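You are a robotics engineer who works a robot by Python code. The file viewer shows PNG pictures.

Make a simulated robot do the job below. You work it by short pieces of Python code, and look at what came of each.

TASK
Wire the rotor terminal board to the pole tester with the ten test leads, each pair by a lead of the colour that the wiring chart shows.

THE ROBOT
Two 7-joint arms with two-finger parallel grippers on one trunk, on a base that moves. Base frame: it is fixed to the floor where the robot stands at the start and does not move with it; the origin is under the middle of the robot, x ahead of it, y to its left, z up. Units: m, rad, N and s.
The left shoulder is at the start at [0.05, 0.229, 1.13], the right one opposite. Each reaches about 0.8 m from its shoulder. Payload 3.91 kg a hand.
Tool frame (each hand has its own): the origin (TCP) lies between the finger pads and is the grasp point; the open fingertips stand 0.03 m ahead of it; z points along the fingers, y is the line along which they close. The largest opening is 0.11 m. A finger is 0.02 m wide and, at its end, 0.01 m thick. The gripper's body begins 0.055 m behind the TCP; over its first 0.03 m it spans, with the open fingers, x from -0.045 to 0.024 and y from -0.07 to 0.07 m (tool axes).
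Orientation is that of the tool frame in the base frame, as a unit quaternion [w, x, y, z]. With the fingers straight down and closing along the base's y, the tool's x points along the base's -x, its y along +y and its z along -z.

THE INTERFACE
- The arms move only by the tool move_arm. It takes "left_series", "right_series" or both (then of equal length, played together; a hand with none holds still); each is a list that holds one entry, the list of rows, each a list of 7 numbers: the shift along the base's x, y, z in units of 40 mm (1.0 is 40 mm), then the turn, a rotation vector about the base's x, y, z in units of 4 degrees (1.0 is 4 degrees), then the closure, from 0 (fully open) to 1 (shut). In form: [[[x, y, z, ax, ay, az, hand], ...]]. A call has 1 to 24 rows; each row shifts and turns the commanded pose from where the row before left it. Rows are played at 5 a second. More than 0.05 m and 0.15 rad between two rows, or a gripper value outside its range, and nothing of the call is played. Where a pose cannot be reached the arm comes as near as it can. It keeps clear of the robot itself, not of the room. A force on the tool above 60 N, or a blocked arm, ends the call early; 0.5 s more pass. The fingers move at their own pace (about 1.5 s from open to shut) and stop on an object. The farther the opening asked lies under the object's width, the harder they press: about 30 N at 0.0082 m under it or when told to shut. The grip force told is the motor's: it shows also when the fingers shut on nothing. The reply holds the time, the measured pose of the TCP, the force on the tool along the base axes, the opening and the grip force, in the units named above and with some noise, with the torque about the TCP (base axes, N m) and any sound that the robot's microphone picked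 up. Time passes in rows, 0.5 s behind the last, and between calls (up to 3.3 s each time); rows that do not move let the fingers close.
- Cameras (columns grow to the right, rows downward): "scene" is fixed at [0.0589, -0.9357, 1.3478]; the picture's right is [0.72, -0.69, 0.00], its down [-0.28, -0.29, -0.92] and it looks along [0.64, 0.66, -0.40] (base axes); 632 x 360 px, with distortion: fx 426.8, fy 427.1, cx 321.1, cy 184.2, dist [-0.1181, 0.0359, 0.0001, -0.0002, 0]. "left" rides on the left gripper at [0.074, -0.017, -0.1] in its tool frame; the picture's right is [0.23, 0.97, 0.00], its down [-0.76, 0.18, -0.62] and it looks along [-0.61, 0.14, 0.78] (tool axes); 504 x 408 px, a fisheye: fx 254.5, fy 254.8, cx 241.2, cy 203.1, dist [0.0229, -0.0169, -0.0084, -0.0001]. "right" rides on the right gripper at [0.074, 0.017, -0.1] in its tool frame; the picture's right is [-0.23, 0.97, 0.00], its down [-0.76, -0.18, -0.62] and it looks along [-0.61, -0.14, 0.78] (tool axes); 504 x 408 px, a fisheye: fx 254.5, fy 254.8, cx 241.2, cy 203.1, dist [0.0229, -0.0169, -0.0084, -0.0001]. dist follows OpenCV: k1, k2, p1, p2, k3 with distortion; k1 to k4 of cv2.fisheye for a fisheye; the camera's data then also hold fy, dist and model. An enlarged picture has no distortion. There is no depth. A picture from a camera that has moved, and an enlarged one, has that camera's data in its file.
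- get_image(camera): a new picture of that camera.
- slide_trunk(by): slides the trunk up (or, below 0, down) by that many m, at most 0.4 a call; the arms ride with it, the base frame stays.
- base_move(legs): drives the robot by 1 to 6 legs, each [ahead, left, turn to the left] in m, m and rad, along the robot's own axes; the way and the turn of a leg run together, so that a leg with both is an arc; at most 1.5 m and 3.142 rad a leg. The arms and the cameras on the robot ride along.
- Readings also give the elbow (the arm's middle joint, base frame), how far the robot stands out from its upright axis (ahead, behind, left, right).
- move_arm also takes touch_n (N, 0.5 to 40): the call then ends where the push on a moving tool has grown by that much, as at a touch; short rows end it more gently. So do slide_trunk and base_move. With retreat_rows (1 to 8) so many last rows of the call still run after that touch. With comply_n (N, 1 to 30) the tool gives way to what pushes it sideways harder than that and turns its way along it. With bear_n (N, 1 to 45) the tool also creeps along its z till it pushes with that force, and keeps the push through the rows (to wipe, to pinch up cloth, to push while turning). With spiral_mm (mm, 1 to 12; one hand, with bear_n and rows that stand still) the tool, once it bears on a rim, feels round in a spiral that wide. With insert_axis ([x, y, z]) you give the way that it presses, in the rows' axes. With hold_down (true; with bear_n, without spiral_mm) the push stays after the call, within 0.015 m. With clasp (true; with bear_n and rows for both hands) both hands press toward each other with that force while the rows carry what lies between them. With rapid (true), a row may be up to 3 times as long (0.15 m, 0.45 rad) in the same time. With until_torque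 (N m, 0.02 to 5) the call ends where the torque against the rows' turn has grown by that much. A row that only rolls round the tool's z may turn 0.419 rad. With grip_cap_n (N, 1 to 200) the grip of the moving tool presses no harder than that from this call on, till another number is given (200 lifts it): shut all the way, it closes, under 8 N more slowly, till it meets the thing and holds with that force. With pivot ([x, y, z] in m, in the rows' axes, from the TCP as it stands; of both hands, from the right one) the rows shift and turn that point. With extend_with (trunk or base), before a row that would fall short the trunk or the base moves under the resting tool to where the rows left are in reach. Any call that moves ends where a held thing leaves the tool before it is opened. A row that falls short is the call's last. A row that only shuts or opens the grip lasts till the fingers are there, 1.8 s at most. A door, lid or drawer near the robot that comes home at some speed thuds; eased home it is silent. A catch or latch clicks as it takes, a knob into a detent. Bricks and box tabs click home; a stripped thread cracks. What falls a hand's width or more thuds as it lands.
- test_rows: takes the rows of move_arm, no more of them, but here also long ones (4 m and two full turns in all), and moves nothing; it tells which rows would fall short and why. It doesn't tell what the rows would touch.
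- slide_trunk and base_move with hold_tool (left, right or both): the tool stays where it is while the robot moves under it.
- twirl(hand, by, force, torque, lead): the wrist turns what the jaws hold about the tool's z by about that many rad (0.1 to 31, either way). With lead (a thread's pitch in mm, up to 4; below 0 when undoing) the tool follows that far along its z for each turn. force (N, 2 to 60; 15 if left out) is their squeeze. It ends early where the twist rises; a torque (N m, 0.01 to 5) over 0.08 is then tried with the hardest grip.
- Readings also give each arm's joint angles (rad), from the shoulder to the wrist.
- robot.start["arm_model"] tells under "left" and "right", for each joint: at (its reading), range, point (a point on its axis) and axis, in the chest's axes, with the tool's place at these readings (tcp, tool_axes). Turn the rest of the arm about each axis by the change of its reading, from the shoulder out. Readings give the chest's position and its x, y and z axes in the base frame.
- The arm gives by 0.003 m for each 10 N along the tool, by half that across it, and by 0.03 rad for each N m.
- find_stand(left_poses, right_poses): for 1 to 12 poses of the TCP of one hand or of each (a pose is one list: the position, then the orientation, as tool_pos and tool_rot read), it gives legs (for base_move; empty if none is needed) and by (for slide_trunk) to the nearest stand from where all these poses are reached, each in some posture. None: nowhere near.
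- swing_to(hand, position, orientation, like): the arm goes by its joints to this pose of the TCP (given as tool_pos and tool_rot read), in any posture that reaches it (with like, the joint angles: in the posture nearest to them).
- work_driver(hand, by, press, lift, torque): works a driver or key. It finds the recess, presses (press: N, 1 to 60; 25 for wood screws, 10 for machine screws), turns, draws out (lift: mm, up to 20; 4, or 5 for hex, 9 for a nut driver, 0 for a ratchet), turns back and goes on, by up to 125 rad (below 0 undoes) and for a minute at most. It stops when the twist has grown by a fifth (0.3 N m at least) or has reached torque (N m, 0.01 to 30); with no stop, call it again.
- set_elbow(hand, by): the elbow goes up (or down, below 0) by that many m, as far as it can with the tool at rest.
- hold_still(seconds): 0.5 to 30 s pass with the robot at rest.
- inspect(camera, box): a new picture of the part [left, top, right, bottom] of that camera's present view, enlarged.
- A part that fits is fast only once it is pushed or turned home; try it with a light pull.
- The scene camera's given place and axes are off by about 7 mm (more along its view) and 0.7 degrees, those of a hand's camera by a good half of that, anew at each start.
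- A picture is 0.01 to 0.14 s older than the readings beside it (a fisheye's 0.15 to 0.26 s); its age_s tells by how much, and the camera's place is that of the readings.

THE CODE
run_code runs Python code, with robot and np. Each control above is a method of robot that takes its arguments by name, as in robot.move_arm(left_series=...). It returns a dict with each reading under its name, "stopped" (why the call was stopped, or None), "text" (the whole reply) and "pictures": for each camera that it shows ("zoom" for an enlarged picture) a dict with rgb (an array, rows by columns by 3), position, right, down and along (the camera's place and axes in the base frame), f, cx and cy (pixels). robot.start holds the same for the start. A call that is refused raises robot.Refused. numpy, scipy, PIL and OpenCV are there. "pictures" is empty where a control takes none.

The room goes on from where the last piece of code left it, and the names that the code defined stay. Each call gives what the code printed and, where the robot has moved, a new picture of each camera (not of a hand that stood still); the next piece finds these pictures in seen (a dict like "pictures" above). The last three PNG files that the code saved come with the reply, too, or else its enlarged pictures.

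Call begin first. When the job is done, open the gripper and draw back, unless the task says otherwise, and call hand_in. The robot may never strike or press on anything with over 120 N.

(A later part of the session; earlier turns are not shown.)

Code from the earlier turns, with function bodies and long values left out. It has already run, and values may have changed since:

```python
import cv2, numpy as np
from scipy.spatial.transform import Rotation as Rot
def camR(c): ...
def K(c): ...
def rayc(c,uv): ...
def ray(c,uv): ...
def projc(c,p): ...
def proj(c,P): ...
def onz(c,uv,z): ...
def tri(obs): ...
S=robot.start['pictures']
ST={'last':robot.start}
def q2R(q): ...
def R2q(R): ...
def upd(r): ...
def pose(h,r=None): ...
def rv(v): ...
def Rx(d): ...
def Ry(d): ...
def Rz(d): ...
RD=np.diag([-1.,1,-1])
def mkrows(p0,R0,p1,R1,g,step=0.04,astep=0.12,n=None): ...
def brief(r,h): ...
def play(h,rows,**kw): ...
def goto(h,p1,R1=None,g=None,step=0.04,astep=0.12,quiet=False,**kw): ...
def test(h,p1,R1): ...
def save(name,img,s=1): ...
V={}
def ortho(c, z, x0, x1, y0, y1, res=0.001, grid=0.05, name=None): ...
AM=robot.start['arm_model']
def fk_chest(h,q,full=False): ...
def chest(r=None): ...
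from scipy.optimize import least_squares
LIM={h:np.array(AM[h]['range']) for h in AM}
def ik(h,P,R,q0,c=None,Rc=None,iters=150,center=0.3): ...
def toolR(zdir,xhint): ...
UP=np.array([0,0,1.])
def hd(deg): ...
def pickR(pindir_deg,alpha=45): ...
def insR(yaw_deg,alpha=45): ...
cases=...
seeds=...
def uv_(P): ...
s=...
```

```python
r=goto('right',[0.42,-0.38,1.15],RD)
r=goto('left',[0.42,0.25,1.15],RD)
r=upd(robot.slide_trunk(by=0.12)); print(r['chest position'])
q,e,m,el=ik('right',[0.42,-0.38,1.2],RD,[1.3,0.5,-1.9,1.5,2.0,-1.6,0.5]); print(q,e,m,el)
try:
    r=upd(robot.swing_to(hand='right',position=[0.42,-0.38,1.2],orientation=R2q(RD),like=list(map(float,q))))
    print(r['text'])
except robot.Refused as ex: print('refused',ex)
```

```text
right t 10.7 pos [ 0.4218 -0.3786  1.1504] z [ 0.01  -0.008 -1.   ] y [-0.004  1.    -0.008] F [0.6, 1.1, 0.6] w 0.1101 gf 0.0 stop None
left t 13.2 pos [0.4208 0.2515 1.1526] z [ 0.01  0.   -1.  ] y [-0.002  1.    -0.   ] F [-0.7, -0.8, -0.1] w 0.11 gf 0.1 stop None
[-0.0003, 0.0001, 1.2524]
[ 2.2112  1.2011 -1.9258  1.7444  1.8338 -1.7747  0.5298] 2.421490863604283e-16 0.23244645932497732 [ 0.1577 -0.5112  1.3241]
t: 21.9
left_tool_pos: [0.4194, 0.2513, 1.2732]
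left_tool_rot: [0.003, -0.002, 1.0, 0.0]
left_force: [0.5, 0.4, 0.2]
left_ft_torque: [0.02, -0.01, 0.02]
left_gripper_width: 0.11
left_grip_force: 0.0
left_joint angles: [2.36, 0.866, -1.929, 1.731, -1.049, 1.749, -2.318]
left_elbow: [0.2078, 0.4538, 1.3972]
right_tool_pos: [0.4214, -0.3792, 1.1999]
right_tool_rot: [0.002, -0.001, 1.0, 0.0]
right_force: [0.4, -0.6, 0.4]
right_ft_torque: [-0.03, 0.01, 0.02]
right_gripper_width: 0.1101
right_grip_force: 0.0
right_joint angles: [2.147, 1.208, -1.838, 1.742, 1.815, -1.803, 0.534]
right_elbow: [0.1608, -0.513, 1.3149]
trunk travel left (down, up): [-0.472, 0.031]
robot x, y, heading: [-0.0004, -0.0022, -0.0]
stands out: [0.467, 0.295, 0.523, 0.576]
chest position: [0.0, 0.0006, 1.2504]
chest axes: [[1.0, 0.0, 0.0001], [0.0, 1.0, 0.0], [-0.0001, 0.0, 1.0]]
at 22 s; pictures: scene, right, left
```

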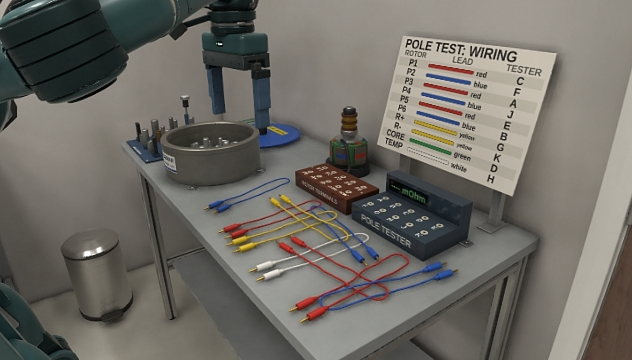

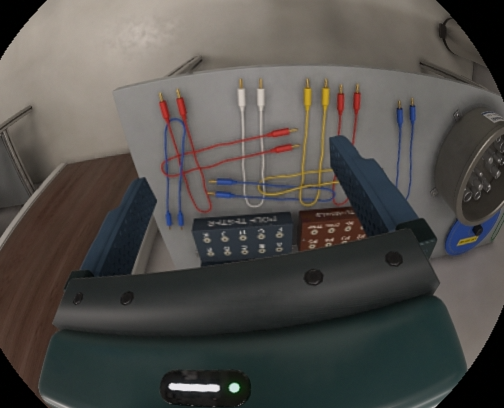

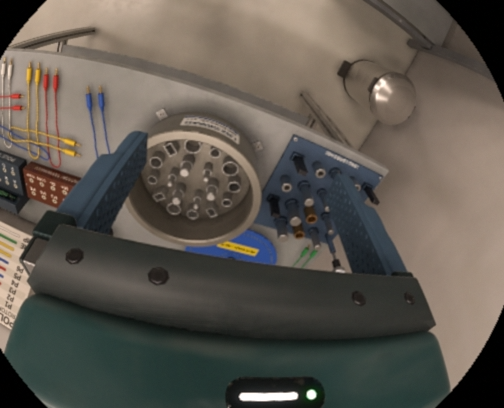

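```python
r=upd(robot.base_move(legs=[[0.15,-0.02,-0.14]],touch_n=10))
print(r['text'])
```

```text
t: 25.7
left_tool_pos: [0.5988, 0.1592, 1.2721]
left_tool_rot: [0.004, 0.069, 0.998, 0.0]
left_force: [-0.8, 0.8, 0.2]
left_ft_torque: [0.02, 0.0, -0.01]
left_gripper_width: 0.11
left_grip_force: 0.3
left_joint angles: [2.36, 0.866, -1.929, 1.731, -1.049, 1.749, -2.318]
left_elbow: [0.4191, 0.3894, 1.3969]
right_tool_pos: [0.5113, -0.464, 1.1997]
right_tool_rot: [0.001, 0.068, 0.998, 0.0]
right_force: [0.4, 0.1, -0.9]
right_ft_torque: [0.03, 0.01, -0.03]
right_gripper_width: 0.1101
right_grip_force: 0.1
right_joint angles: [2.147, 1.21, -1.838, 1.744, 1.815, -1.805, 0.534]
right_elbow: [0.2359, -0.5614, 1.313]
trunk travel left (down, up): [-0.47, 0.033]
robot x, y, heading: [0.148, -0.0305, -0.142]
stands out: [0.468, 0.295, 0.523, 0.576]
chest position: [0.148, -0.0306, 1.2501]
chest axes: [[0.9903, -0.1389, -0.0002], [0.1389, 0.9903, 0.0001], [0.0002, -0.0001, 1.0]]
at 26 s; pictures: scene, right, left
```

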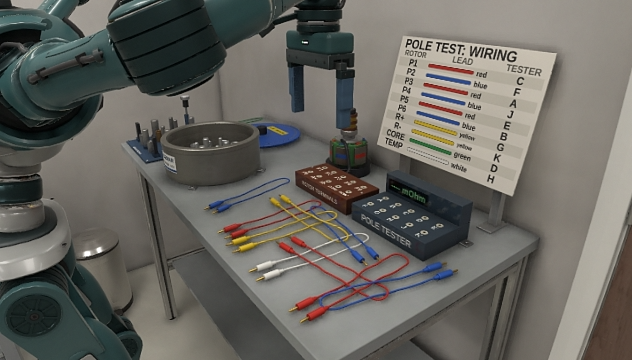

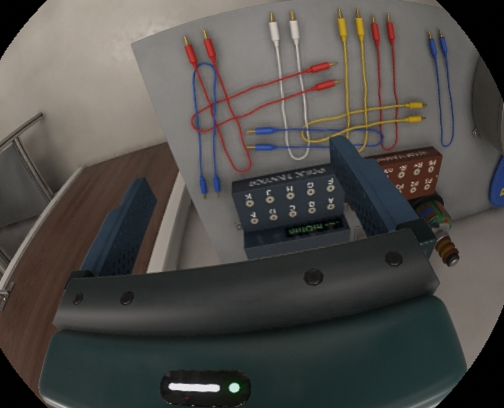

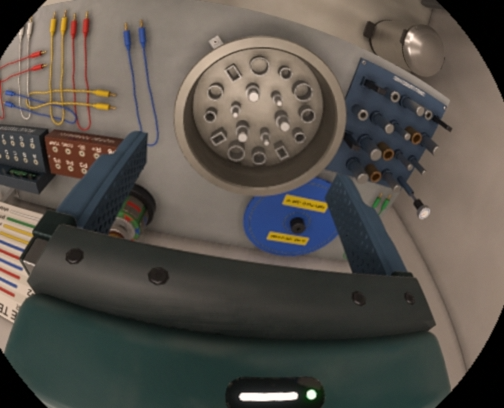

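```python
def snap(cam):
    r=robot.get_image(camera=cam); c=dict(r['pictures'][cam]); c['cam']=cam
    if cam!='scene':
        rr=r if cam+'_tool_pos' in r else ST['last']
        c['tp'],c['tR']=pose(cam,rr)
    return c
def zoombox(cam,box):
    r=robot.inspect(camera=cam,box=[int(round(b)) for b in box]); c=dict(r['pictures']['zoom']); c['cam']=cam
    if cam!='scene':
        rr=r if cam+'_tool_pos' in r else ST['last']
        c['tp'],c['tR']=pose(cam,rr)
    ST['zr']=r
    return c
c=zoombox('right',[175,30,285,140]); print(ST['zr'].keys()); print({a:b for a,b in c.items() if a!='rgb'}); print({a:b for a,b in seen['right'].items() if a!='rgb'})
c=zoombox('right',[270,60,400,170])
c=zoombox('scene',[255,185,375,275])
```

```text
dict_keys(['stopped', 'text', '3.47 times; it has an f, cx and cy of its own', 'pictures'])
{'position': array([ 0.4407, -0.438 ,  1.2997]), 'right': array([0.3574, 0.934 , 0.0021]), 'down': array([ 0.728 , -0.2799,  0.6258]), 'along': array([ 0.585 , -0.2222, -0.78  ]), 'f': 882.1, 'cx': 300.5, 'cy': 726.8, 'age_s': 0.255, 'cam': 'right', 'tp': array([ 0.5113, -0.464 ,  1.1997]), 'tR': array([[-0.9908,  0.1356,  0.002 ],
       [ 0.1356,  0.9908, -0.0001],
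       [-0.002 ,  0.0001, -1.    ]])}
{'position': array([ 0.4407, -0.438 ,  1.2997]), 'right': array([0.3574, 0.934 , 0.0021]), 'down': array([ 0.728 , -0.2799,  0.6258]), 'along': array([ 0.585 , -0.2222, -0.78  ]), 'f': 254.5, 'cx': 241.2, 'cy': 203.1, 'fy': 254.8, 'dist': array([ 0.0229, -0.0169, -0.0084, -0.0001]), 'model': 'fisheye', 'age_s': 0.255}
at 26 s; pictures: 034_zoom.png, 035_zoom.png, 036_zoom.png
```

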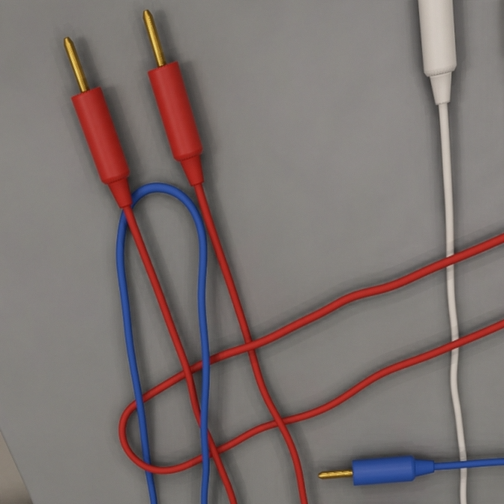

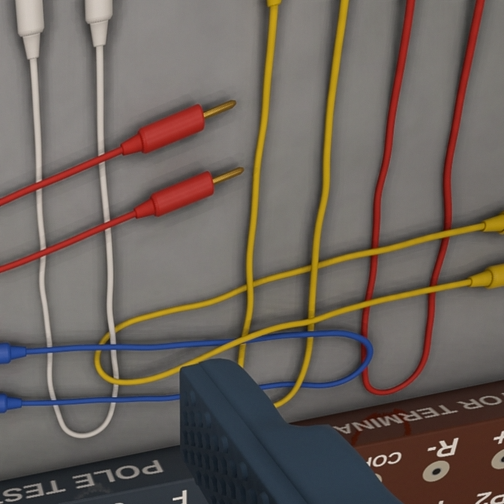

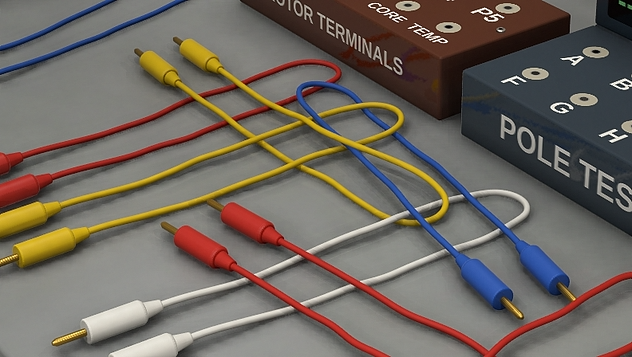

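```python
def camtool(h,c):
    # nominal camera pose in tool frame
    return c['tR'].T@(c['position']-c['tp']), c['tR'].T@camR(c)
CT={'right':(np.array([0.074,0.017,-0.1]),None),'left':(np.array([0.074,-0.017,-0.1]),None)}
for h in ('left','right'):
    c=snap(h); t_,R_=camtool(h,c); print(h,t_,R_.T); CT[h]=(t_,R_); V['nom'+h]=c
print('rotor top',tri([(seen['scene'],(349,108)),(seen['right'],(452,260))]))
print('sock K',tri([(seen['scene'],(423,232)),(seen['right'],(250,198))]))
def viewpose(h,T,R,dist,uv=(241,130)):
    t_,R_=CT[h]; d=R_@rayc(V['nom'+h],uv)[0]
    return np.array(T)-R@(t_+dist*d)
R=Rz(-8)@Ry(-10)@RD
p=viewpose('right',[0.78,-0.33,0.90],R,0.33,(241,100)); print(p)
r=goto('right',p,R); print(r['right_joint angles'])
c1=zoombox('right',[110,40,250,160]); c2=zoombox('right',[240,40,380,160])
```

```text
left [ 0.0738 -0.0181 -0.0993] [[ 0.2295  0.9733  0.0005]
 [-0.7623  0.18   -0.6217]
 [-0.6052  0.1423  0.7832]]
right [ 0.0733  0.0162 -0.1001] [[-0.2274  0.9738 -0.0015]
 [-0.7605 -0.1785 -0.6243]
 [-0.6082 -0.1409  0.7812]]
rotor top (array([ 0.924 , -0.1462,  1.0645]), [[-0.8, 0.8], [-0.2, 1.4]])
sock K (array([ 0.7354, -0.5321,  0.9044]), [[-1.5, 1.0], [-0.4, 1.8]])
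[ 0.7306 -0.3193  1.1123]
right t 27.6 pos [ 0.7309 -0.3205  1.1117] z [ 0.166 -0.024 -0.986] y [ 0.138  0.99  -0.   ] F [0.7, 0.0, -0.1] w 0.1101 gf 0.0 stop None
[1.803, 0.492, -1.847, 1.124, 1.73, -1.375, 0.607]
at 28 s; pictures: scene, right, 040_zoom.png, 041_zoom.png
```

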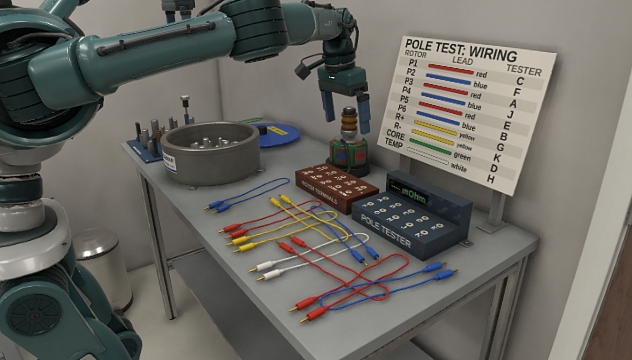

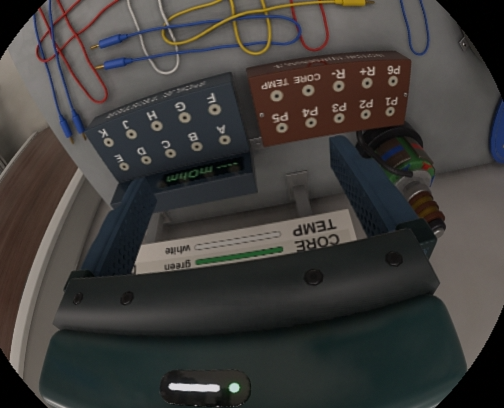

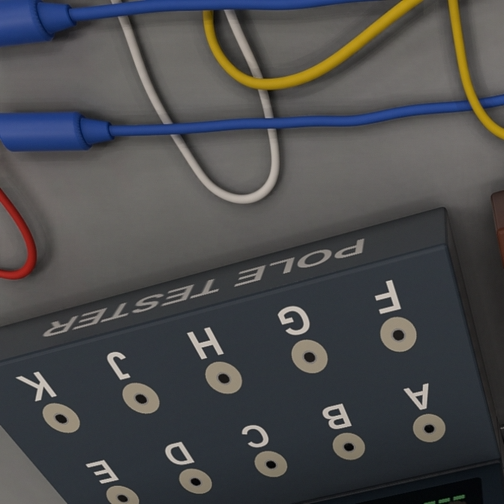

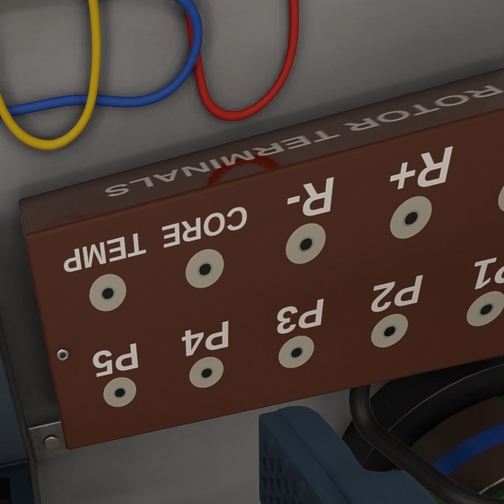

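```python
c=seen['right']
names=['A','B','C','D','E','F','G','H','J','K','P1','P2','P3','P4','P5','P6','R+','R-','CORE','TEMP']
px=[(225,139),(197,146),(170,153),(146,160),(124,166),(214,109),(184,117),(157,125),(131,133),(108,142),(391,111),(366,114),(340,118),(311,122),(282,127),(394,79),(368,82),(339,86),(308,90),(277,95)]
SK=dict(zip(names,onz(c,px,0.904)))
for k in names: print(k,SK[k],uv_(SK[k][None]))
def find_ring(c,P,rad=0.0062,tol=0.009):
    uv=proj(c,P)[0]; H,W=c['rgb'].shape[:2]
    circ=proj(c,[P+rad*hd(a) for a in range(0,360,20)]); a0=cv2.contourArea(circ.astype(np.float32))
    rp=np.abs(circ-uv).max()
    if not(rp*1.3<uv[0]<W-rp*1.3 and rp*1.3<uv[1]<H-rp*1.3): return None
    w=int(rp*(1+tol/rad))+4; x0,y0=max(0,int(uv[0])-w),max(0,int(uv[1])-w)
    g=c['rgb'][y0:int(uv[1])+w,x0:int(uv[0])+w].astype(np.float32)[...,1]
    s=4; g=cv2.resize(g,None,fx=s,fy=s,interpolation=cv2.INTER_CUBIC); g=cv2.GaussianBlur(g,(0,0),2)
    bg=np.median(g); th=bg+0.4*(np.percentile(g,95)-bg)
    cs,hi=cv2.findContours((g>th).astype(np.uint8),cv2.RETR_CCOMP,cv2.CHAIN_APPROX_NONE)
    best=None
    for i,k in enumerate(cs):
        if hi[0][i][3]!=-1 or hi[0][i][2]==-1 or len(k)<20: continue
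        A=cv2.contourArea(k)/s/s
        if not 0.55*a0<A<1.7*a0: continue
        (ex,ey),(ea,eb),an=cv2.fitEllipse(k)
        if abs(np.pi*ea*eb/4/s/s/A-1)>0.03 or cv2.contourArea(cv2.convexHull(k))/s/s>1.04*A: continue
        p=np.array([(ex+0.5)/s-0.5+x0,(ey+0.5)/s-0.5+y0]); d=np.linalg.norm(p-uv)
        if best is None or d<best[0]: best=(d,p,A/a0)
    return best
CAL=[]
def collect(cam,groups=(names[:10],names[10:]),store=CAL):
    m=snap(cam); n=0
    for g in groups:
        uv=proj(m,[SK[k] for k in g]); lo=uv.min(0)-12; hi=uv.max(0)+12
        H,W=m['rgb'].shape[:2]
        lo=np.maximum(lo,0); hi=np.minimum(hi,[W,H])
        if (hi-lo).min()<20: continue
        z=zoombox(cam,[lo[0],lo[1],hi[0],hi[1]])
        if cam!='scene': z['tp'],z['tR']=m['tp'],m['tR']
        ob={}
        for k in g:
            b=find_ring(z,SK[k])
            if b is not None: ob[k]=b[1]
        store.append((z,ob)); n+=len(ob)
    return n
print(collect('right'), collect('scene'))
for z,ob in CAL: print(z['cam'],{k:(v-proj(z,SK[k])[0]).round(1).tolist() for k,v in ob.items()})
```

```text
A [ 0.8217 -0.3713  0.904 ] [[ 0.8653 -0.2533]]
B [ 0.8168 -0.412   0.904 ] [[ 0.8661 -0.2943]]
C [ 0.8113 -0.4537  0.904 ] [[ 0.8665 -0.3364]]
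D [ 0.8065 -0.4944  0.904 ] [[ 0.8675 -0.3774]]
E [ 0.8004 -0.5345  0.904 ] [[ 0.867  -0.4179]]
F [ 0.7737 -0.3659  0.904 ] [[ 0.8171 -0.2547]]
G [ 0.7682 -0.4064  0.904 ] [[ 0.8173 -0.2955]]
H [ 0.7629 -0.4456  0.904 ] [[ 0.8175 -0.3351]]
J [ 0.7566 -0.4866  0.904 ] [[ 0.817  -0.3766]]
K [ 0.7522 -0.5286  0.904 ] [[ 0.8184 -0.4188]]
P1 [ 0.8543 -0.1309  0.904 ] [[ 0.8642 -0.0108]]
P2 [ 0.8489 -0.172   0.904 ] [[ 0.8646 -0.0522]]
P3 [ 0.8443 -0.2115  0.904 ] [[ 0.8655 -0.0919]]
P4 [ 0.8377 -0.2528  0.904 ] [[ 0.8647 -0.1337]]
P5 [ 0.832  -0.2927  0.904 ] [[ 0.8647 -0.1741]]
P6 [ 0.8041 -0.1242  0.904 ] [[ 0.8136 -0.0111]]
R+ [ 0.8003 -0.1645  0.904 ] [[ 0.8154 -0.0516]]
R- [ 0.7961 -0.2057  0.904 ] [[ 0.8169 -0.0929]]
CORE [ 0.7901 -0.2466  0.904 ] [[ 0.8167 -0.1342]]
TEMP [ 0.7843 -0.2858  0.904 ] [[ 0.8164 -0.1739]]
20 0
right {'A': [-0.7, 2.6], 'B': [-0.6, 1.5], 'C': [1.4, 0.9], 'D': [0.5, -0.1], 'E': [0.4, 1.4], 'F': [2.2, 1.7], 'G': [2.2, 1.8], 'H': [-0.9, 2.7], 'J': [1.2, 3.9], 'K': [2.1, 0.8]}
right {'P1': [-3.8, 1.9], 'P2': [-1.2, 1.2], 'P3': [-2.6, 0.4], 'P4': [0.1, 1.7], 'P5': [-0.1, 2.4], 'P6': [-6.0, 8.6], 'R+': [-3.8, 3.9], 'R-': [-1.0, 0.2], 'CORE': [0.9, 1.0], 'TEMP': [-0.9, 2.6]}
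scene {}
scene {}
at 28 s; pictures: 045_zoom.png, 047_zoom.png, 048_zoom.png
```

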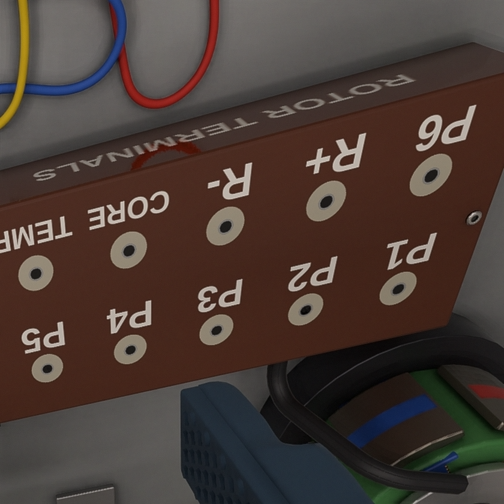

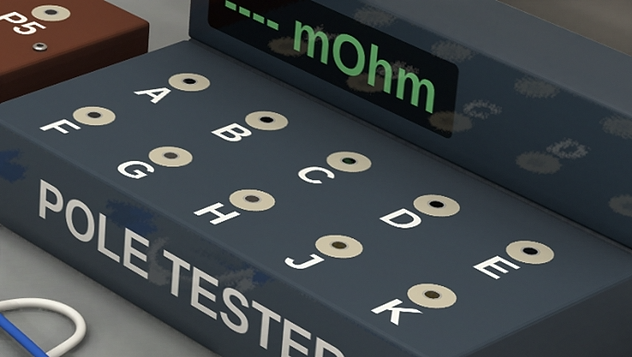

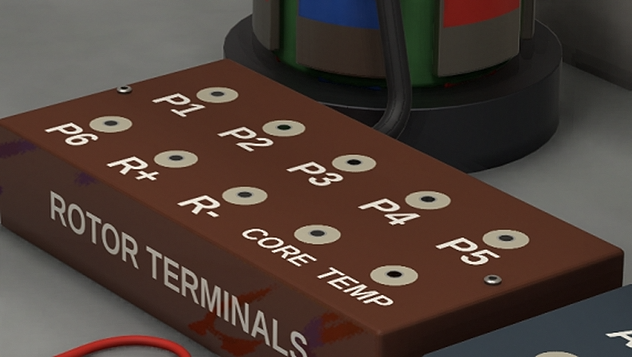

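```python
SCZ=[CAL[2][0],CAL[3][0]]; CAL[:]=CAL[:2]
def roll(d): return rv([0,0,np.radians(d)])
views=[([0.78,-0.33,0.90],Rz(30)@Ry(-10)@RD,0.32,(241,110)),
([0.78,-0.33,0.90],Rz(-45)@Ry(-10)@RD,0.32,(241,110)),
([0.78,-0.42,0.90],Rz(-8)@Ry(-40)@RD,0.26,(241,110)),
([0.80,-0.25,0.90],Rz(-8)@Ry(-40)@RD,0.26,(241,110)),
([0.80,-0.25,0.90],Rz(35)@Ry(-35)@RD,0.28,(241,110)),
([0.78,-0.40,0.90],Rz(-8)@Ry(10)@RD,0.28,(241,170)),
]
for T,R,d,uv in views:
    p=viewpose('right',T,R,d,uv); t=test('right',p,R); print(p,t[:80])
    if not t.startswith('every'): continue
    r=goto('right',p,R); upd(robot.hold_still(seconds=0.5))
    print(collect('right'))
```

```text
[ 0.7277 -0.3535  1.0977] every row is in reach
right t 29.3 pos [ 0.7276 -0.3526  1.0978] z [ 0.156  0.094 -0.983] y [-0.503  0.864  0.002] F [0.5, 0.1, 0.6] w 0.1101 gf 0.1 stop None
5
[ 0.7438 -0.2856  1.0977] every row is in reach
right t 32.3 pos [ 0.7429 -0.2853  1.099 ] z [ 0.123 -0.12  -0.985] y [0.711 0.703 0.003] F [0.6, 0.7, 0.0] w 0.1101 gf 0.1 stop None
8
[ 0.6834 -0.4047  1.0104] every row is in reach
right t 34.6 pos [ 0.6851 -0.4055  1.0101] z [ 0.642 -0.093 -0.761] y [ 0.143  0.99  -0.001] F [0.1, 0.0, 0.2] w 0.1101 gf 0.0 stop None
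6
[ 0.7034 -0.2347  1.0104] every row is in reach
right t 36.5 pos [ 0.7021 -0.2338  1.0124] z [ 0.638 -0.086 -0.765] y [ 0.134  0.991 -0.   ] F [0.0, 0.9, 1.1] w 0.1101 gf 0.1 stop None
2
[ 0.7134 -0.3069  1.0307] every row is in reach
right t 38.8 pos [ 0.7129 -0.3076  1.0306] z [ 0.469  0.318 -0.824] y [-0.571  0.821 -0.008] F [0.2, -0.3, 0.1] w 0.1101 gf 0.0 stop None
4
[ 0.74   -0.3776  1.0491] right hand would fall short: row 12 (row 12: the arm is stretched; short by 0.00
at 39 s; pictures: scene, right, 072_zoom.png, 077_zoom.png, 078_zoom.png
```

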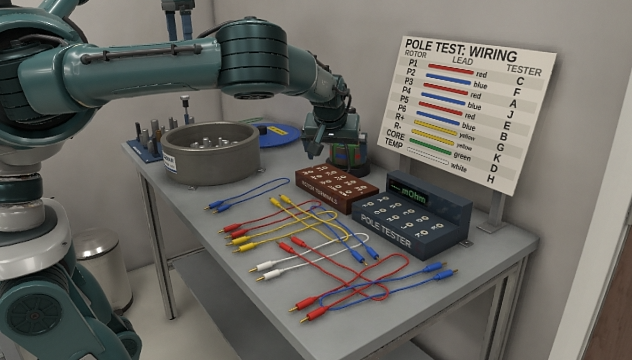

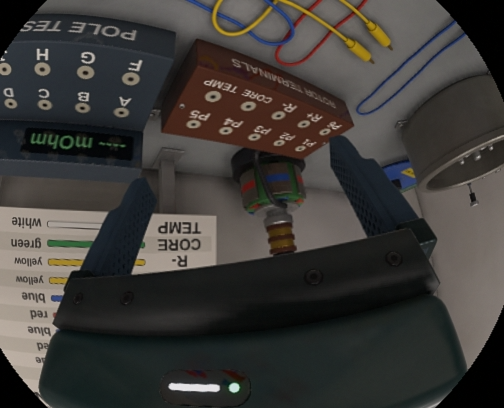

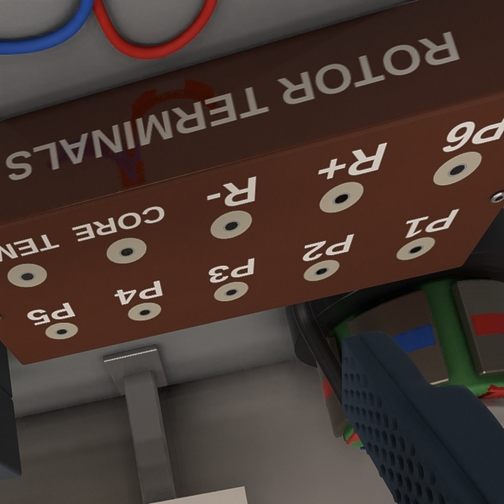

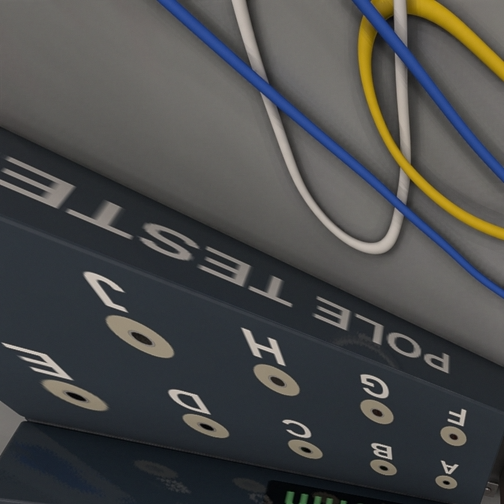

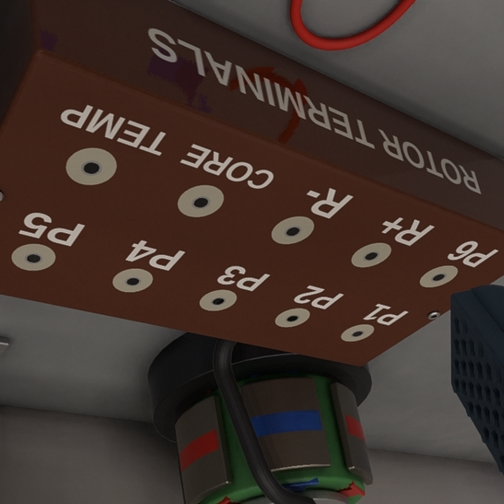

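```python
def rings(c):
    g=c['rgb'].astype(np.float32)[...,1]; s=3
    g=cv2.GaussianBlur(cv2.resize(g,None,fx=s,fy=s,interpolation=cv2.INTER_CUBIC),(0,0),1.5)
    out=[]
    for th in (85,75,95,105):
        cs,hi=cv2.findContours((g>th).astype(np.uint8),cv2.RETR_CCOMP,cv2.CHAIN_APPROX_NONE)
        for i,k in enumerate(cs):
            if hi[0][i][3]!=-1 or hi[0][i][2]==-1 or len(k)<60: continue
            A=cv2.contourArea(k)
            (ex,ey),(ea,eb),an=cv2.fitEllipse(k)
            if abs(np.pi*ea*eb/4/A-1)>0.02 or cv2.contourArea(cv2.convexHull(k))>1.04*A: continue
            hk=cs[hi[0][i][2]]; ha=cv2.contourArea(hk)/A
            if ha>0.3: continue
            p=np.array([(ex+0.5)/s-0.5,(ey+0.5)/s-0.5])
            if all(np.linalg.norm(p-o[0])>4 for o in out): out.append((p,A/s/s))
    return out
def match(z,zplane=0.904,tol=0.016):
    ob={};rr=[]
    for p,A in rings(z):
        P=onz(z,p,zplane)[0]; k=min(names,key=lambda k:np.linalg.norm(SK[k][:2]-P[:2]))
        if np.linalg.norm(SK[k][:2]-P[:2])<tol:
            a0=cv2.contourArea(proj(z,[P+0.01*hd(a) for a in range(0,360,10)]).astype(np.float32))
            rad=0.01*np.sqrt(A/a0)
            if 0.006<rad<0.011: ob[k]=p; rr.append(rad)
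    return ob,rr
CAL=[(z,match(z)[0]) for z,_ in CAL]
for z,ob in CAL: print(len(ob),np.mean(match(z)[1]) if ob else None)
for z in SCZ: print(match(z,0.904,0.025))
def corr(c,dx):
    # dx: 6 numbers, shift and turn of the camera in the tool frame (base frame for the scene camera)
    c=dict(c); Rt=c.get('tR',np.eye(3)); R=Rt@rv(dx[3:6])@Rt.T@camR(c)
    c['position']=c['position']+Rt@dx[:3]; c['right'],c['down'],c['along']=R.T; return c
def res(x):
    out=[]; P=x[6:].reshape(-1,3)
    for z,ob in CAL:
        if not ob: continue
        cc=corr(z,x[:6]); ks=list(ob); PP=P[[names.index(k) for k in ks]]
        d=ray(cc,[ob[k] for k in ks]); w=PP-cc['position']
        out.append(np.cross(d,w).ravel()*1000)
    out.append(x[:3]/0.004*0.3); out.append(x[3:6]/0.007*0.3)
    return np.concatenate(out)
x0=np.r_[np.zeros(6),np.array([SK[k] for k in names]).ravel()]
s=least_squares(res,x0,loss='soft_l1'); print(s.x[:6],np.sqrt(np.mean(res(s.x)**2)),np.sqrt(np.mean(res(x0)**2)))
for k,P in zip(names,s.x[6:].reshape(-1,3)): print(k,P,uv_(P[None]))
```

```text
10 0.007902494938974257
10 0.0077613007364996656
10 0.00792484092967766
7 0.007807814714417438
10 0.007949642434304623
9 0.00790938848647827
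10 0.007662490888428091
3 0.007523844236632198
10 0.007958731984851166
10 0.00771424889541337
9 0.007801863224249719
10 0.007624258319430803
({'K': array([431.4442, 295.447 ]), 'E': array([529.4985, 251.8118]), 'J': array([338.6435, 246.016 ]), 'D': array([436.0715, 205.1864]), 'H': array([251.6812, 199.6933]), 'C': array([348.3809, 161.4459]), 'G': array([170.0489, 156.1677]), 'B': array([265.9785, 120.3105]), 'F': array([ 93.6475, 115.4898]), 'A': array([188.6574,  81.7054]), 'P5': array([50.417 , 12.6511])}, [np.float64(0.008256639727696094), np.float64(0.00819120536484689), np.float64(0.008299513446944419), np.float64(0.008231842212696048), np.float64(0.008299570751949613), np.float64(0.00826051195624355), np.float64(0.00830405232429825), np.float64(0.008209438197074502), np.float64(0.00832054452551603), np.float64(0.00821747616967124), np.float64(0.0082350659381753)])
({'TEMP': array([393.6993, 275.0533]), 'P5': array([505.4291, 238.8055]), 'CORE': array([316.97  , 234.0418]), 'P4': array([427.4594, 199.8036]), 'R-': array([244.2914, 195.3663]), 'P3': array([353.5694, 162.8763]), 'R+': array([175.4327, 158.5899]), 'P2': array([283.4036, 127.822 ]), 'P6': array([110.2626, 123.7828]), 'P1': array([216.905 ,  94.5165])}, [np.float64(0.008120633082310438), np.float64(0.00808455176641023), np.float64(0.008148416471028104), np.float64(0.008144547154859825), np.float64(0.008152112140403822), np.float64(0.008122176631143386), np.float64(0.008134390066006424), np.float64(0.00807625585320933), np.float64(0.008118800995405082), np.float64(0.008074692578585002)])
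[ 0.0012  0.004   0.0034  0.     -0.002   0.0089] 1.2823374206963603 3.2874437962728815
A [ 0.8217 -0.3738  0.8949] [[ 0.8657 -0.2558]]
B [ 0.8156 -0.4153  0.895 ] [[ 0.8655 -0.2978]]
C [ 0.8096 -0.4569  0.8951] [[ 0.8653 -0.3398]]
D [ 0.8036 -0.4986  0.8951] [[ 0.8652 -0.3819]]
E [ 0.7976 -0.5402  0.8951] [[ 0.865  -0.4239]]
F [ 0.7722 -0.3665  0.8951] [[ 0.8157 -0.2555]]
G [ 0.7661 -0.408   0.8952] [[ 0.8155 -0.2974]]
H [ 0.7601 -0.4496  0.8952] [[ 0.8153 -0.3395]]
J [ 0.7541 -0.4912  0.8953] [[ 0.8151 -0.3815]]
K [ 0.7483 -0.5327  0.8951] [[ 0.8152 -0.4234]]
P1 [ 0.858  -0.1266  0.8945] [[ 0.8672 -0.006 ]]
P2 [ 0.8514 -0.1683  0.8945] [[ 0.8665 -0.0481]]
P3 [ 0.8453 -0.2097  0.8947] [[ 0.8663 -0.09  ]]
P4 [ 0.8392 -0.2511  0.8949] [[ 0.8659 -0.1319]]
P5 [ 0.8336 -0.2927  0.8947] [[ 0.8662 -0.1738]]
P6 [ 0.8122 -0.1178  0.8925] [[ 0.8207 -0.0036]]
R+ [ 0.8025 -0.1608  0.8947] [[ 0.8171 -0.0475]]
R- [ 0.796  -0.2025  0.8947] [[ 0.8164 -0.0898]]
CORE [ 0.7902 -0.2441  0.8947] [[ 0.8165 -0.1317]]
TEMP [ 0.7841 -0.2855  0.8948] [[ 0.8162 -0.1736]]
at 39 s; pictures: none, as the robot has not moved
```

```python
DX={'right':s.x[:6].copy(),'left':np.zeros(6),'scene':np.zeros(6)}
SK=dict(zip(names,s.x[6:].reshape(-1,3))); SK['P6']=2*SK['R+']-SK['R-']
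CAL=[(z,match(corr(z,DX['right']),0.895,0.005)[0]) for z,_ in CAL]
x0=np.r_[DX['right'],np.array([SK[k] for k in names]).ravel()]
s=least_squares(res,x0,loss='soft_l1'); print(s.x[:6],np.sqrt(np.mean(res(s.x)**2)))
DX['right']=s.x[:6].copy(); SK=dict(zip(names,s.x[6:].reshape(-1,3)))
for z,ob in CAL:
    cc=corr(z,DX['right']); e=np.array([onz(cc,ob[k],SK[k][2])[0]-SK[k] for k in ob])*1000
    print(len(ob),e.mean(0),e.std(0))
for k in names: print(k,SK[k],uv_(SK[k][None]))
SCO=[(z,match(z,0.904,0.025)[0]) for z in SCZ]
def res2(x):
    out=[]
    for z,ob in SCO:
        cc=corr(z,x); ks=list(ob); d=ray(cc,[ob[k] for k in ks]); w=np.array([SK[k] for k in ks])-cc['position']
        out.append(np.cross(d,w).ravel()*1000)
    out.append(x[:3]/0.008*0.3); out.append(x[3:6]/0.012*0.3)
    return np.concatenate(out)
s2=least_squares(res2,np.zeros(6)); print(s2.x,np.sqrt(np.mean(res2(s2.x)**2))); DX['scene']=s2.x
```

```text
[ 0.0011  0.0027  0.0013 -0.0043 -0.0029  0.0068] 0.7569425095223064
code19:10: RuntimeWarning: Mean of empty slice.
  print(len(ob),e.mean(0),e.std(0))
numpy/_core/_methods.py:144: RuntimeWarning: invalid value encountered in scalar divide
  ret = ret.dtype.type(ret / rcount)
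numpy/_core/_methods.py:222: RuntimeWarning: Degrees of freedom <= 0 for slice
  ret = _var(a, axis=axis, dtype=dtype, out=out, ddof=ddof,
numpy/_core/_methods.py:180: RuntimeWarning: invalid value encountered in divide
  arrmean = um.true_divide(arrmean, div, out=arrmean,
numpy/_core/_methods.py:214: RuntimeWarning: invalid value encountered in scalar divide
  ret = ret.dtype.type(ret / rcount)
0 nan nan
9 [4.4565 1.4692 0.    ] [0.7555 0.772  0.    ]
10 [-0.0138  0.1181  0.    ] [0.0651 0.1417 0.    ]
7 [-0.7241 -0.5523  0.    ] [0.2884 0.145  0.    ]
10 [-0.0059 -0.3496  0.    ] [0.1371 0.2805 0.    ]
9 [-1.3729  0.051   0.    ] [0.5625 0.1295 0.    ]
10 [-0.6286  0.5303  0.    ] [0.3393 0.3394 0.    ]
10 [ 0.2888 -0.179   0.    ] [0.2175 0.4119 0.    ]
10 [0.1828 0.004  0.    ] [0.1249 0.1832 0.    ]
10 [ 0.4228 -0.0537  0.    ] [0.3005 0.2114 0.    ]
9 [ 0.2439 -0.4189  0.    ] [0.1272 0.194  0.    ]
10 [-0.614  -0.2928  0.    ] [0.6299 0.1338 0.    ]
A [ 0.8214 -0.374   0.8964] [[ 0.8655 -0.256 ]]
B [ 0.8155 -0.4156  0.8964] [[ 0.8654 -0.2981]]
C [ 0.8097 -0.4573  0.8964] [[ 0.8654 -0.3402]]
D [ 0.8038 -0.499   0.8964] [[ 0.8654 -0.3823]]
E [ 0.798  -0.5407  0.8964] [[ 0.8654 -0.4243]]
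F [ 0.7719 -0.3669  0.8965] [[ 0.8154 -0.2559]]
G [ 0.766  -0.4085  0.8965] [[ 0.8154 -0.2979]]
H [ 0.7601 -0.4502  0.8965] [[ 0.8154 -0.34  ]]
J [ 0.7542 -0.4919  0.8965] [[ 0.8153 -0.3821]]
K [ 0.7486 -0.5335  0.8961] [[ 0.8156 -0.4242]]
P1 [ 0.8584 -0.1256  0.8958] [[ 0.8676 -0.005 ]]
P2 [ 0.8516 -0.1677  0.896 ] [[ 0.8666 -0.0475]]
P3 [ 0.8455 -0.2093  0.8961] [[ 0.8665 -0.0896]]
P4 [ 0.8395 -0.2509  0.8961] [[ 0.8663 -0.1317]]
P5 [ 0.8336 -0.2925  0.8962] [[ 0.8662 -0.1736]]
P6 [ 0.811  -0.1173  0.8946] [[ 0.8194 -0.0033]]
R+ [ 0.8026 -0.1603  0.8959] [[ 0.8171 -0.047 ]]
R- [ 0.796  -0.2023  0.8961] [[ 0.8164 -0.0895]]
CORE [ 0.7899 -0.2439  0.8962] [[ 0.8162 -0.1316]]
TEMP [ 0.7834 -0.2857  0.8965] [[ 0.8156 -0.1739]]
[-0.0036  0.0007  0.0018 -0.0012  0.0048 -0.0068] 0.14534812497953434
at 39 s; pictures: none, as the robot has not moved
```

```python
CAL=CAL[2:]
def collect(cam,groups=(names[:10],names[10:]),store=None):
    m=snap(cam); mc=corr(m,DX[cam]); n=0; out=[]
    for g in groups:
        uv=proj(mc,[SK[k] for k in g]); lo=uv.min(0)-12; hi=uv.max(0)+12
        H,W=m['rgb'].shape[:2]
        lo=np.maximum(lo,0); hi=np.minimum(hi,[W,H])
        if (hi-lo).min()<20: continue
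        z=zoombox(cam,[lo[0],lo[1],hi[0],hi[1]])
        if cam!='scene': z['tp'],z['tR']=m['tp'],m['tR']
        ob=match(corr(z,DX[cam]),0.896,0.012)[0]
        store.append((z,ob)); n+=len(ob)
    return n
views=[([0.78,-0.33,0.90],Rz(-8)@Ry(-10)@RD,0.30,(241,100)),
([0.78,-0.33,0.90],Rz(-8)@Ry(10)@RD,0.30,(241,220)),
([0.78,-0.40,0.90],Rz(-70)@Ry(-20)@RD,0.30,(241,110)),
([0.78,-0.40,0.90],Rz(-8)@Ry(-45)@RD,0.22,(241,110)),
([0.78,-0.40,0.90],Rz(70)@Ry(-20)@RD,0.32,(241,110)),
]
for T,R,d,uv in views:
    p=viewpose('right',T,R,d,uv); t=test('right',p,R); print(p,t[:80])
    if not t.startswith('every'): continue
    r=goto('right',p,R); upd(robot.hold_still(seconds=1.0))
    print(collect('right',store=CAL))
def calib(CAL,dx0,fixSK=False):
    nv=len(CAL)//2
    def grid(g):
        P=[]
        for b in (0,1):
            o=np.array([g[b*3],g[b*3+1],g[6]]); a=np.degrees(g[b*3+2])
            for row in (0,1):
                for j in range(5): P.append(o-row*0.05*hd(a)-j*0.042*hd(a+90))
        return np.array(P)
    def f(x):
        P=np.array([SK[k] for k in names]) if fixSK else grid(x[6:13]); out=[]
        for i,(z,ob) in enumerate(CAL):
            if not ob: continue
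            e=x[13+6*(i//2):19+6*(i//2)]
            cc=corr(z,x[:6]+e); ks=list(ob); PP=P[[names.index(k) for k in ks]]
            out.append(np.cross(ray(cc,[ob[k] for k in ks]),PP-cc['position']).ravel()/0.0001)
        e=x[13:].reshape(-1,6); out+= [e[:,:3].ravel()/0.0005,e[:,3:].ravel()/0.002,x[:3]/0.004,x[3:6]/0.007]
        return np.concatenate(out)
    x0=np.r_[dx0,SK['A'][:2],-0.14,SK['P1'][:2],-0.14,0.896,np.zeros(6*nv)]
    s=least_squares(f,x0,loss='soft_l1',x_scale=0.001)
    print('dx',s.x[:6],'grid',s.x[6:13],'rms',np.sqrt(np.mean(s.fun**2))); print((s.x[13:].reshape(-1,6)*1000).round(1))
    return s.x[:6],grid(s.x[6:13])
print(len(CAL))
dx,P=calib(CAL,DX['right'])
```

```text
[ 0.7429 -0.3229  1.0852] every row is in reach
right t 41.2 pos [ 0.7436 -0.3235  1.0842] z [ 0.168 -0.024 -0.985] y [ 0.14  0.99 -0.  ] F [-0.1, -0.5, -0.4] w 0.1101 gf 0.0 stop None
20
[ 0.6842 -0.2865  1.0409] every row is in reach
right t 43.3 pos [ 0.6854 -0.2861  1.0423] z [-0.172  0.022 -0.985] y [ 0.136  0.991 -0.002] F [-0.2, -0.2, -0.3] w 0.1101 gf 0.0 stop None
12
[ 0.7574 -0.3249  1.069 ] every row is in reach
right t 46.7 pos [ 0.7581 -0.3264  1.0692] z [ 0.119 -0.32  -0.94 ] y [0.942 0.336 0.005] F [0.4, -0.4, -0.4] w 0.1101 gf 0.1 stop None
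14
[ 0.7088 -0.3911  0.9829] every row is in reach
right t 50.1 pos [ 0.7061 -0.391   0.9822] z [ 0.7   -0.095 -0.708] y [ 0.134  0.991 -0.001] F [-0.3, -0.7, 0.2] w 0.1101 gf 0.1 stop None
19
[ 0.7436 -0.483   1.0848] right hand would fall short: row 12 (row 12: the arm is stretched; short by 0.00
18
dx [ 0.0011  0.0025  0.0009 -0.007  -0.0037  0.0044] grid [ 0.8217 -0.3731 -0.1387  0.8562 -0.1255 -0.1387  0.8967] rms 0.4551227759255086
[[-0.1  0.1 -0.3  0.6 -0.2  0.6]
 [-0.2 -0.   0.7 -0.6  1.   2.7]
 [ 0.1 -0.2 -0.2 -0.2 -0.7 -2.7]
 [ 0.2 -0.1  0.3  0.8  1.1 -0.5]
 [ 0.  -0.2  0.6 -1.1 -1.1  0.5]
 [ 0.5  0.8 -0.2  0.2 -0.2 -0.2]
 [ 0.  -0.2  0.3  0.9  0.8  0. ]
 [-0.   0.3 -0.3 -1.6 -0.2  0.4]
 [-0.5 -0.2 -0.6  0.2 -0.7 -0.5]]
at 51 s; pictures: scene, right, 098_zoom.png, 103_zoom.png, 104_zoom.png
```

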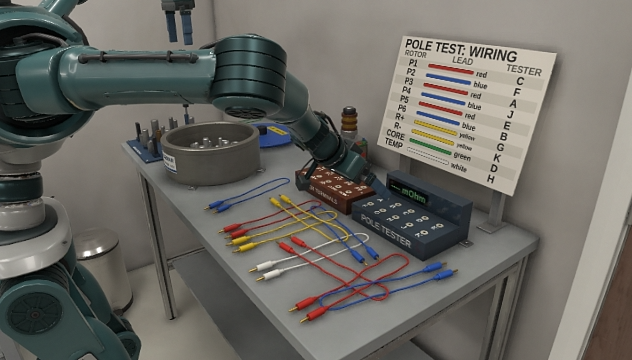

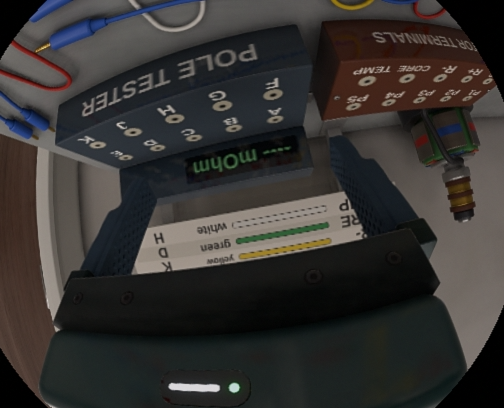

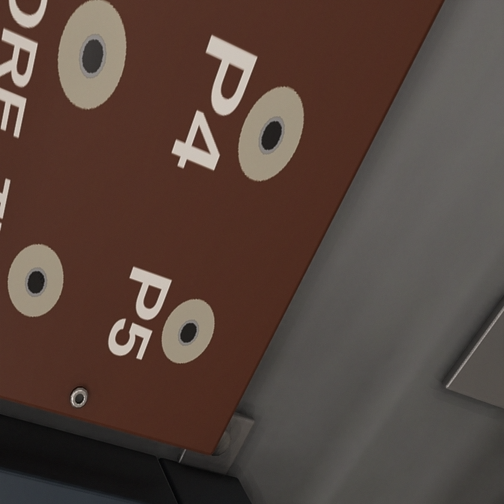

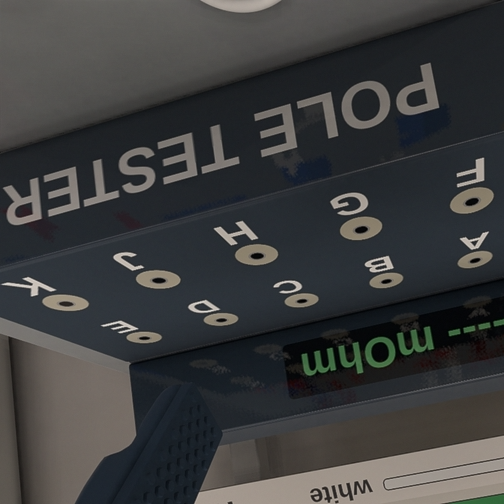

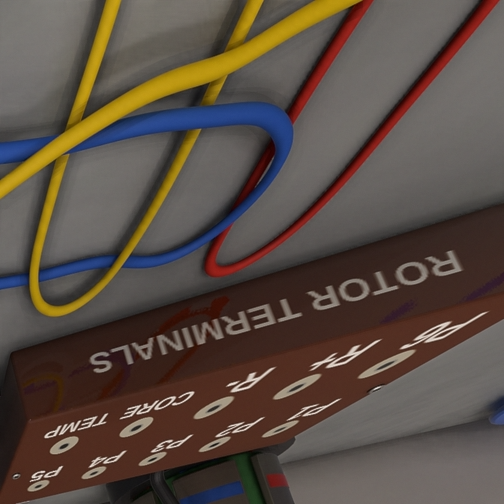

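```python
DX['right']=dx; SK=dict(zip(names,P)); TH=-7.95; U=hd(TH); W_=hd(TH+90)
def uv_(P):
    P=np.array(P).reshape(-1,3); return np.c_[P@U,P@W_,P[:,2]]
def T(u,v,z): return u*U+v*W_+z*UP
s2=least_squares(res2,np.zeros(6)); print(s2.x,np.sqrt(np.mean(res2(s2.x)**2))); DX['scene']=s2.x
def settle(t=0.6): return upd(robot.hold_still(seconds=t))
def look(cam): return corr(snap(cam),DX[cam])
def zoomat(cam,P,size,m=None):
    # size: width in m at the point
    m=m or look(cam); uv=proj(m,P)[0]; d=np.linalg.norm(np.array(P)-m['position']); hw=max(size/2/d*m['f'],8)
    H,W=m['rgb'].shape[:2]; hh=hw*(357/632 if cam=='scene' else 1)
    z=zoombox(cam,[max(0,uv[0]-hw),max(0,uv[1]-hh),min(W,uv[0]+hw),min(H,uv[1]+hh)])
    if cam!='scene': z['tp'],z['tR']=m['tp'],m['tR']
    return corr(z,DX[cam])
p,R=pose('right'); goto('right',p+[-0.05,0,0.08])
R=Rz(TH)@Ry(5)@RD
p=viewpose('right',[0.47,-0.45,0.86],R,0.24,(241,70)); print(p,test('right',p,R))
r=goto('right',p,R); settle()
m=look('right'); V['a']=m
za=zoomat('right',[0.465,-0.375,0.86],0.09,m); zb=zoomat('right',[0.455,-0.51,0.86],0.09,m); zs=zoomat('scene',[0.465,-0.375,0.86],0.16)
```

```text
[ 0.0004 -0.0019  0.0008 -0.0002  0.0047 -0.0016] 0.029719311783816683
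right t 52.1 pos [ 0.6561 -0.3894  1.0636] z [ 0.7   -0.099 -0.707] y [ 0.139  0.99  -0.001] F [0.3, -0.2, -0.4] w 0.1101 gf 0.1 stop None
[ 0.5175 -0.4647  0.9932] every row is in reach
right t 54.0 pos [ 0.5191 -0.4651  0.9927] z [-0.081  0.012 -0.997] y [0.136 0.991 0.   ] F [0.3, 0.0, -0.3] w 0.1101 gf 0.0 stop None
at 55 s; pictures: scene, right, 112_zoom.png, 113_zoom.png, 115_zoom.png
```

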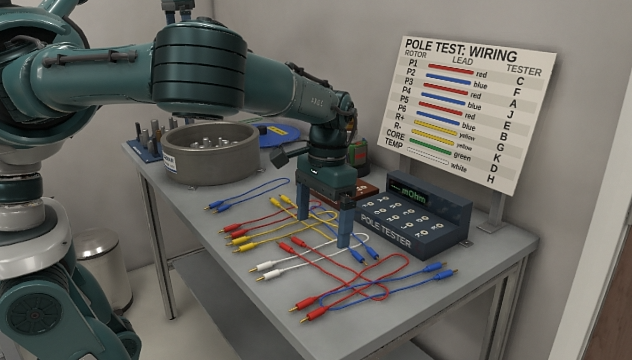

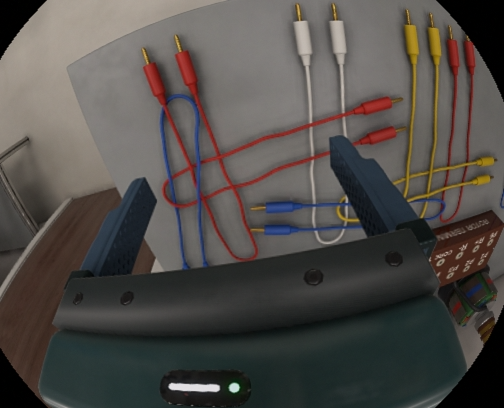

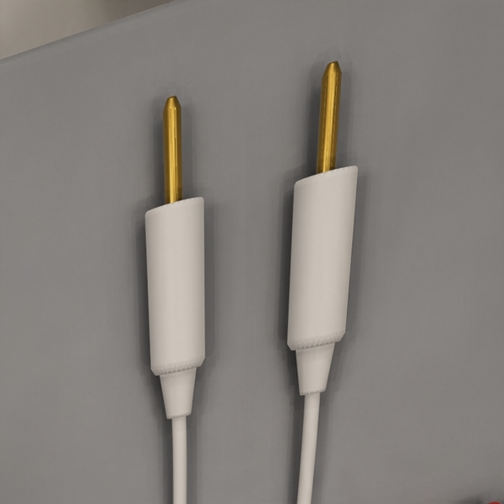

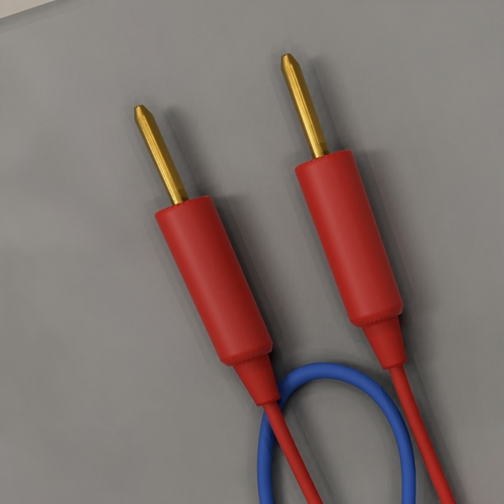

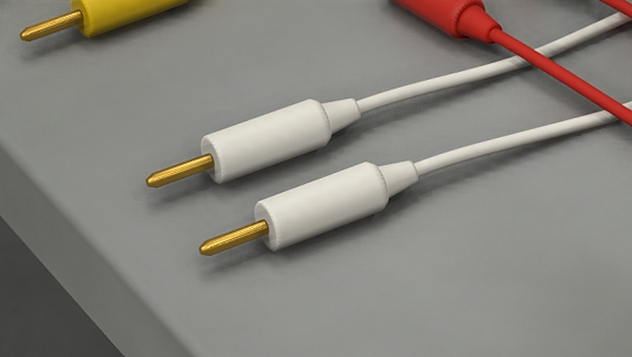

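```python
t1=tri([(za,(172,97)),(zs,(200,250))]); t2=tri([(za,(334,62)),(zs,(147,183))])
e1=tri([(za,(178,416)),(zs,(415,170))]); e2=tri([(za,(312,392)),(zs,(358,106))])
f1=tri([(zs,(268,227)),(za,(174,204))])
for a in (t1,t2,e1,e2,f1): print(a)
print(np.linalg.norm(t1[0]-e1[0]),np.linalg.norm(t2[0]-e2[0]),np.linalg.norm(t1[0]-f1[0]))
ZA=t1[0][2]
img=ortho(za,ZA,0.43,0.51,-0.41,-0.33,res=0.0001,grid=0.01,name='o1.png')
```

```text
(array([ 0.4281, -0.3761,  0.8571]), [[2.4, -5.5], [3.6, 0.7]])
(array([ 0.4355, -0.3426,  0.8563]), [[2.6, -4.6], [2.8, 0.8]])
(array([ 0.4874, -0.3877,  0.8578]), [[1.3, -3.2], [2.9, -0.1]])
(array([ 0.4946, -0.355 ,  0.858 ]), [[1.5, -2.8], [2.4, 0.1]])
(array([ 0.446 , -0.3797,  0.8569]), [[2.2, 0.3], [1.3, -3.0]])
0.06039485568085499 0.06041508731807731 0.018229154453574616
at 55 s; pictures: o1.png
```

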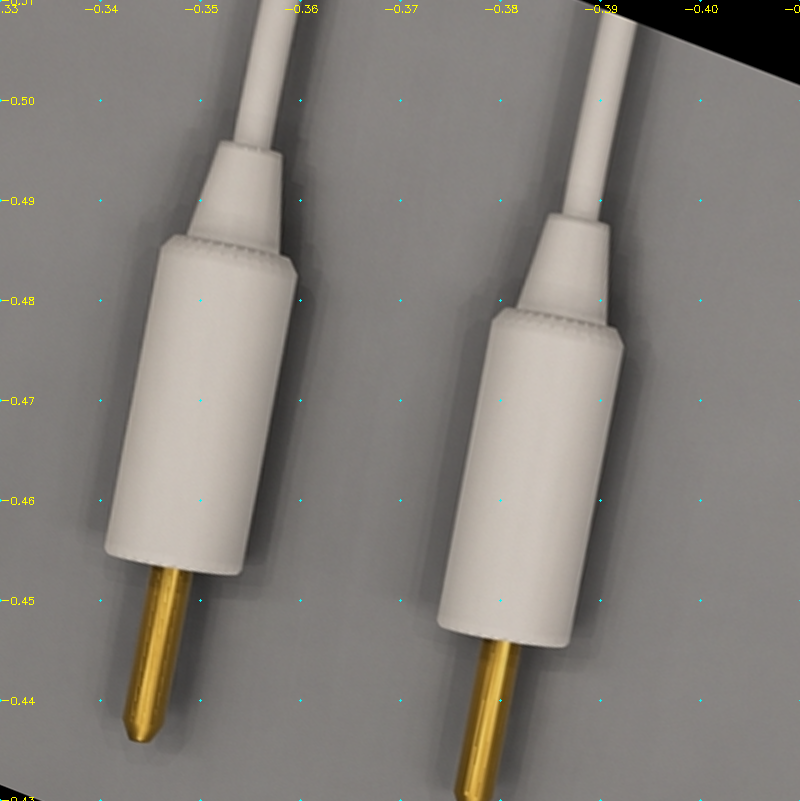

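```python
ZA=0.857; ZT=0.8505
z1=zoombox('right',[155,140,245,225])
z2=zoombox('scene',[325,245,420,310])
ortho(m,0.853,0.38,0.80,-0.68,-0.1,res=0.0007,name='o1.png');
save('z1.png',z1['rgb']); save('z2.png',z2['rgb'])
```

```text
at 55 s; pictures: o1.png, z1.png, z2.png
```

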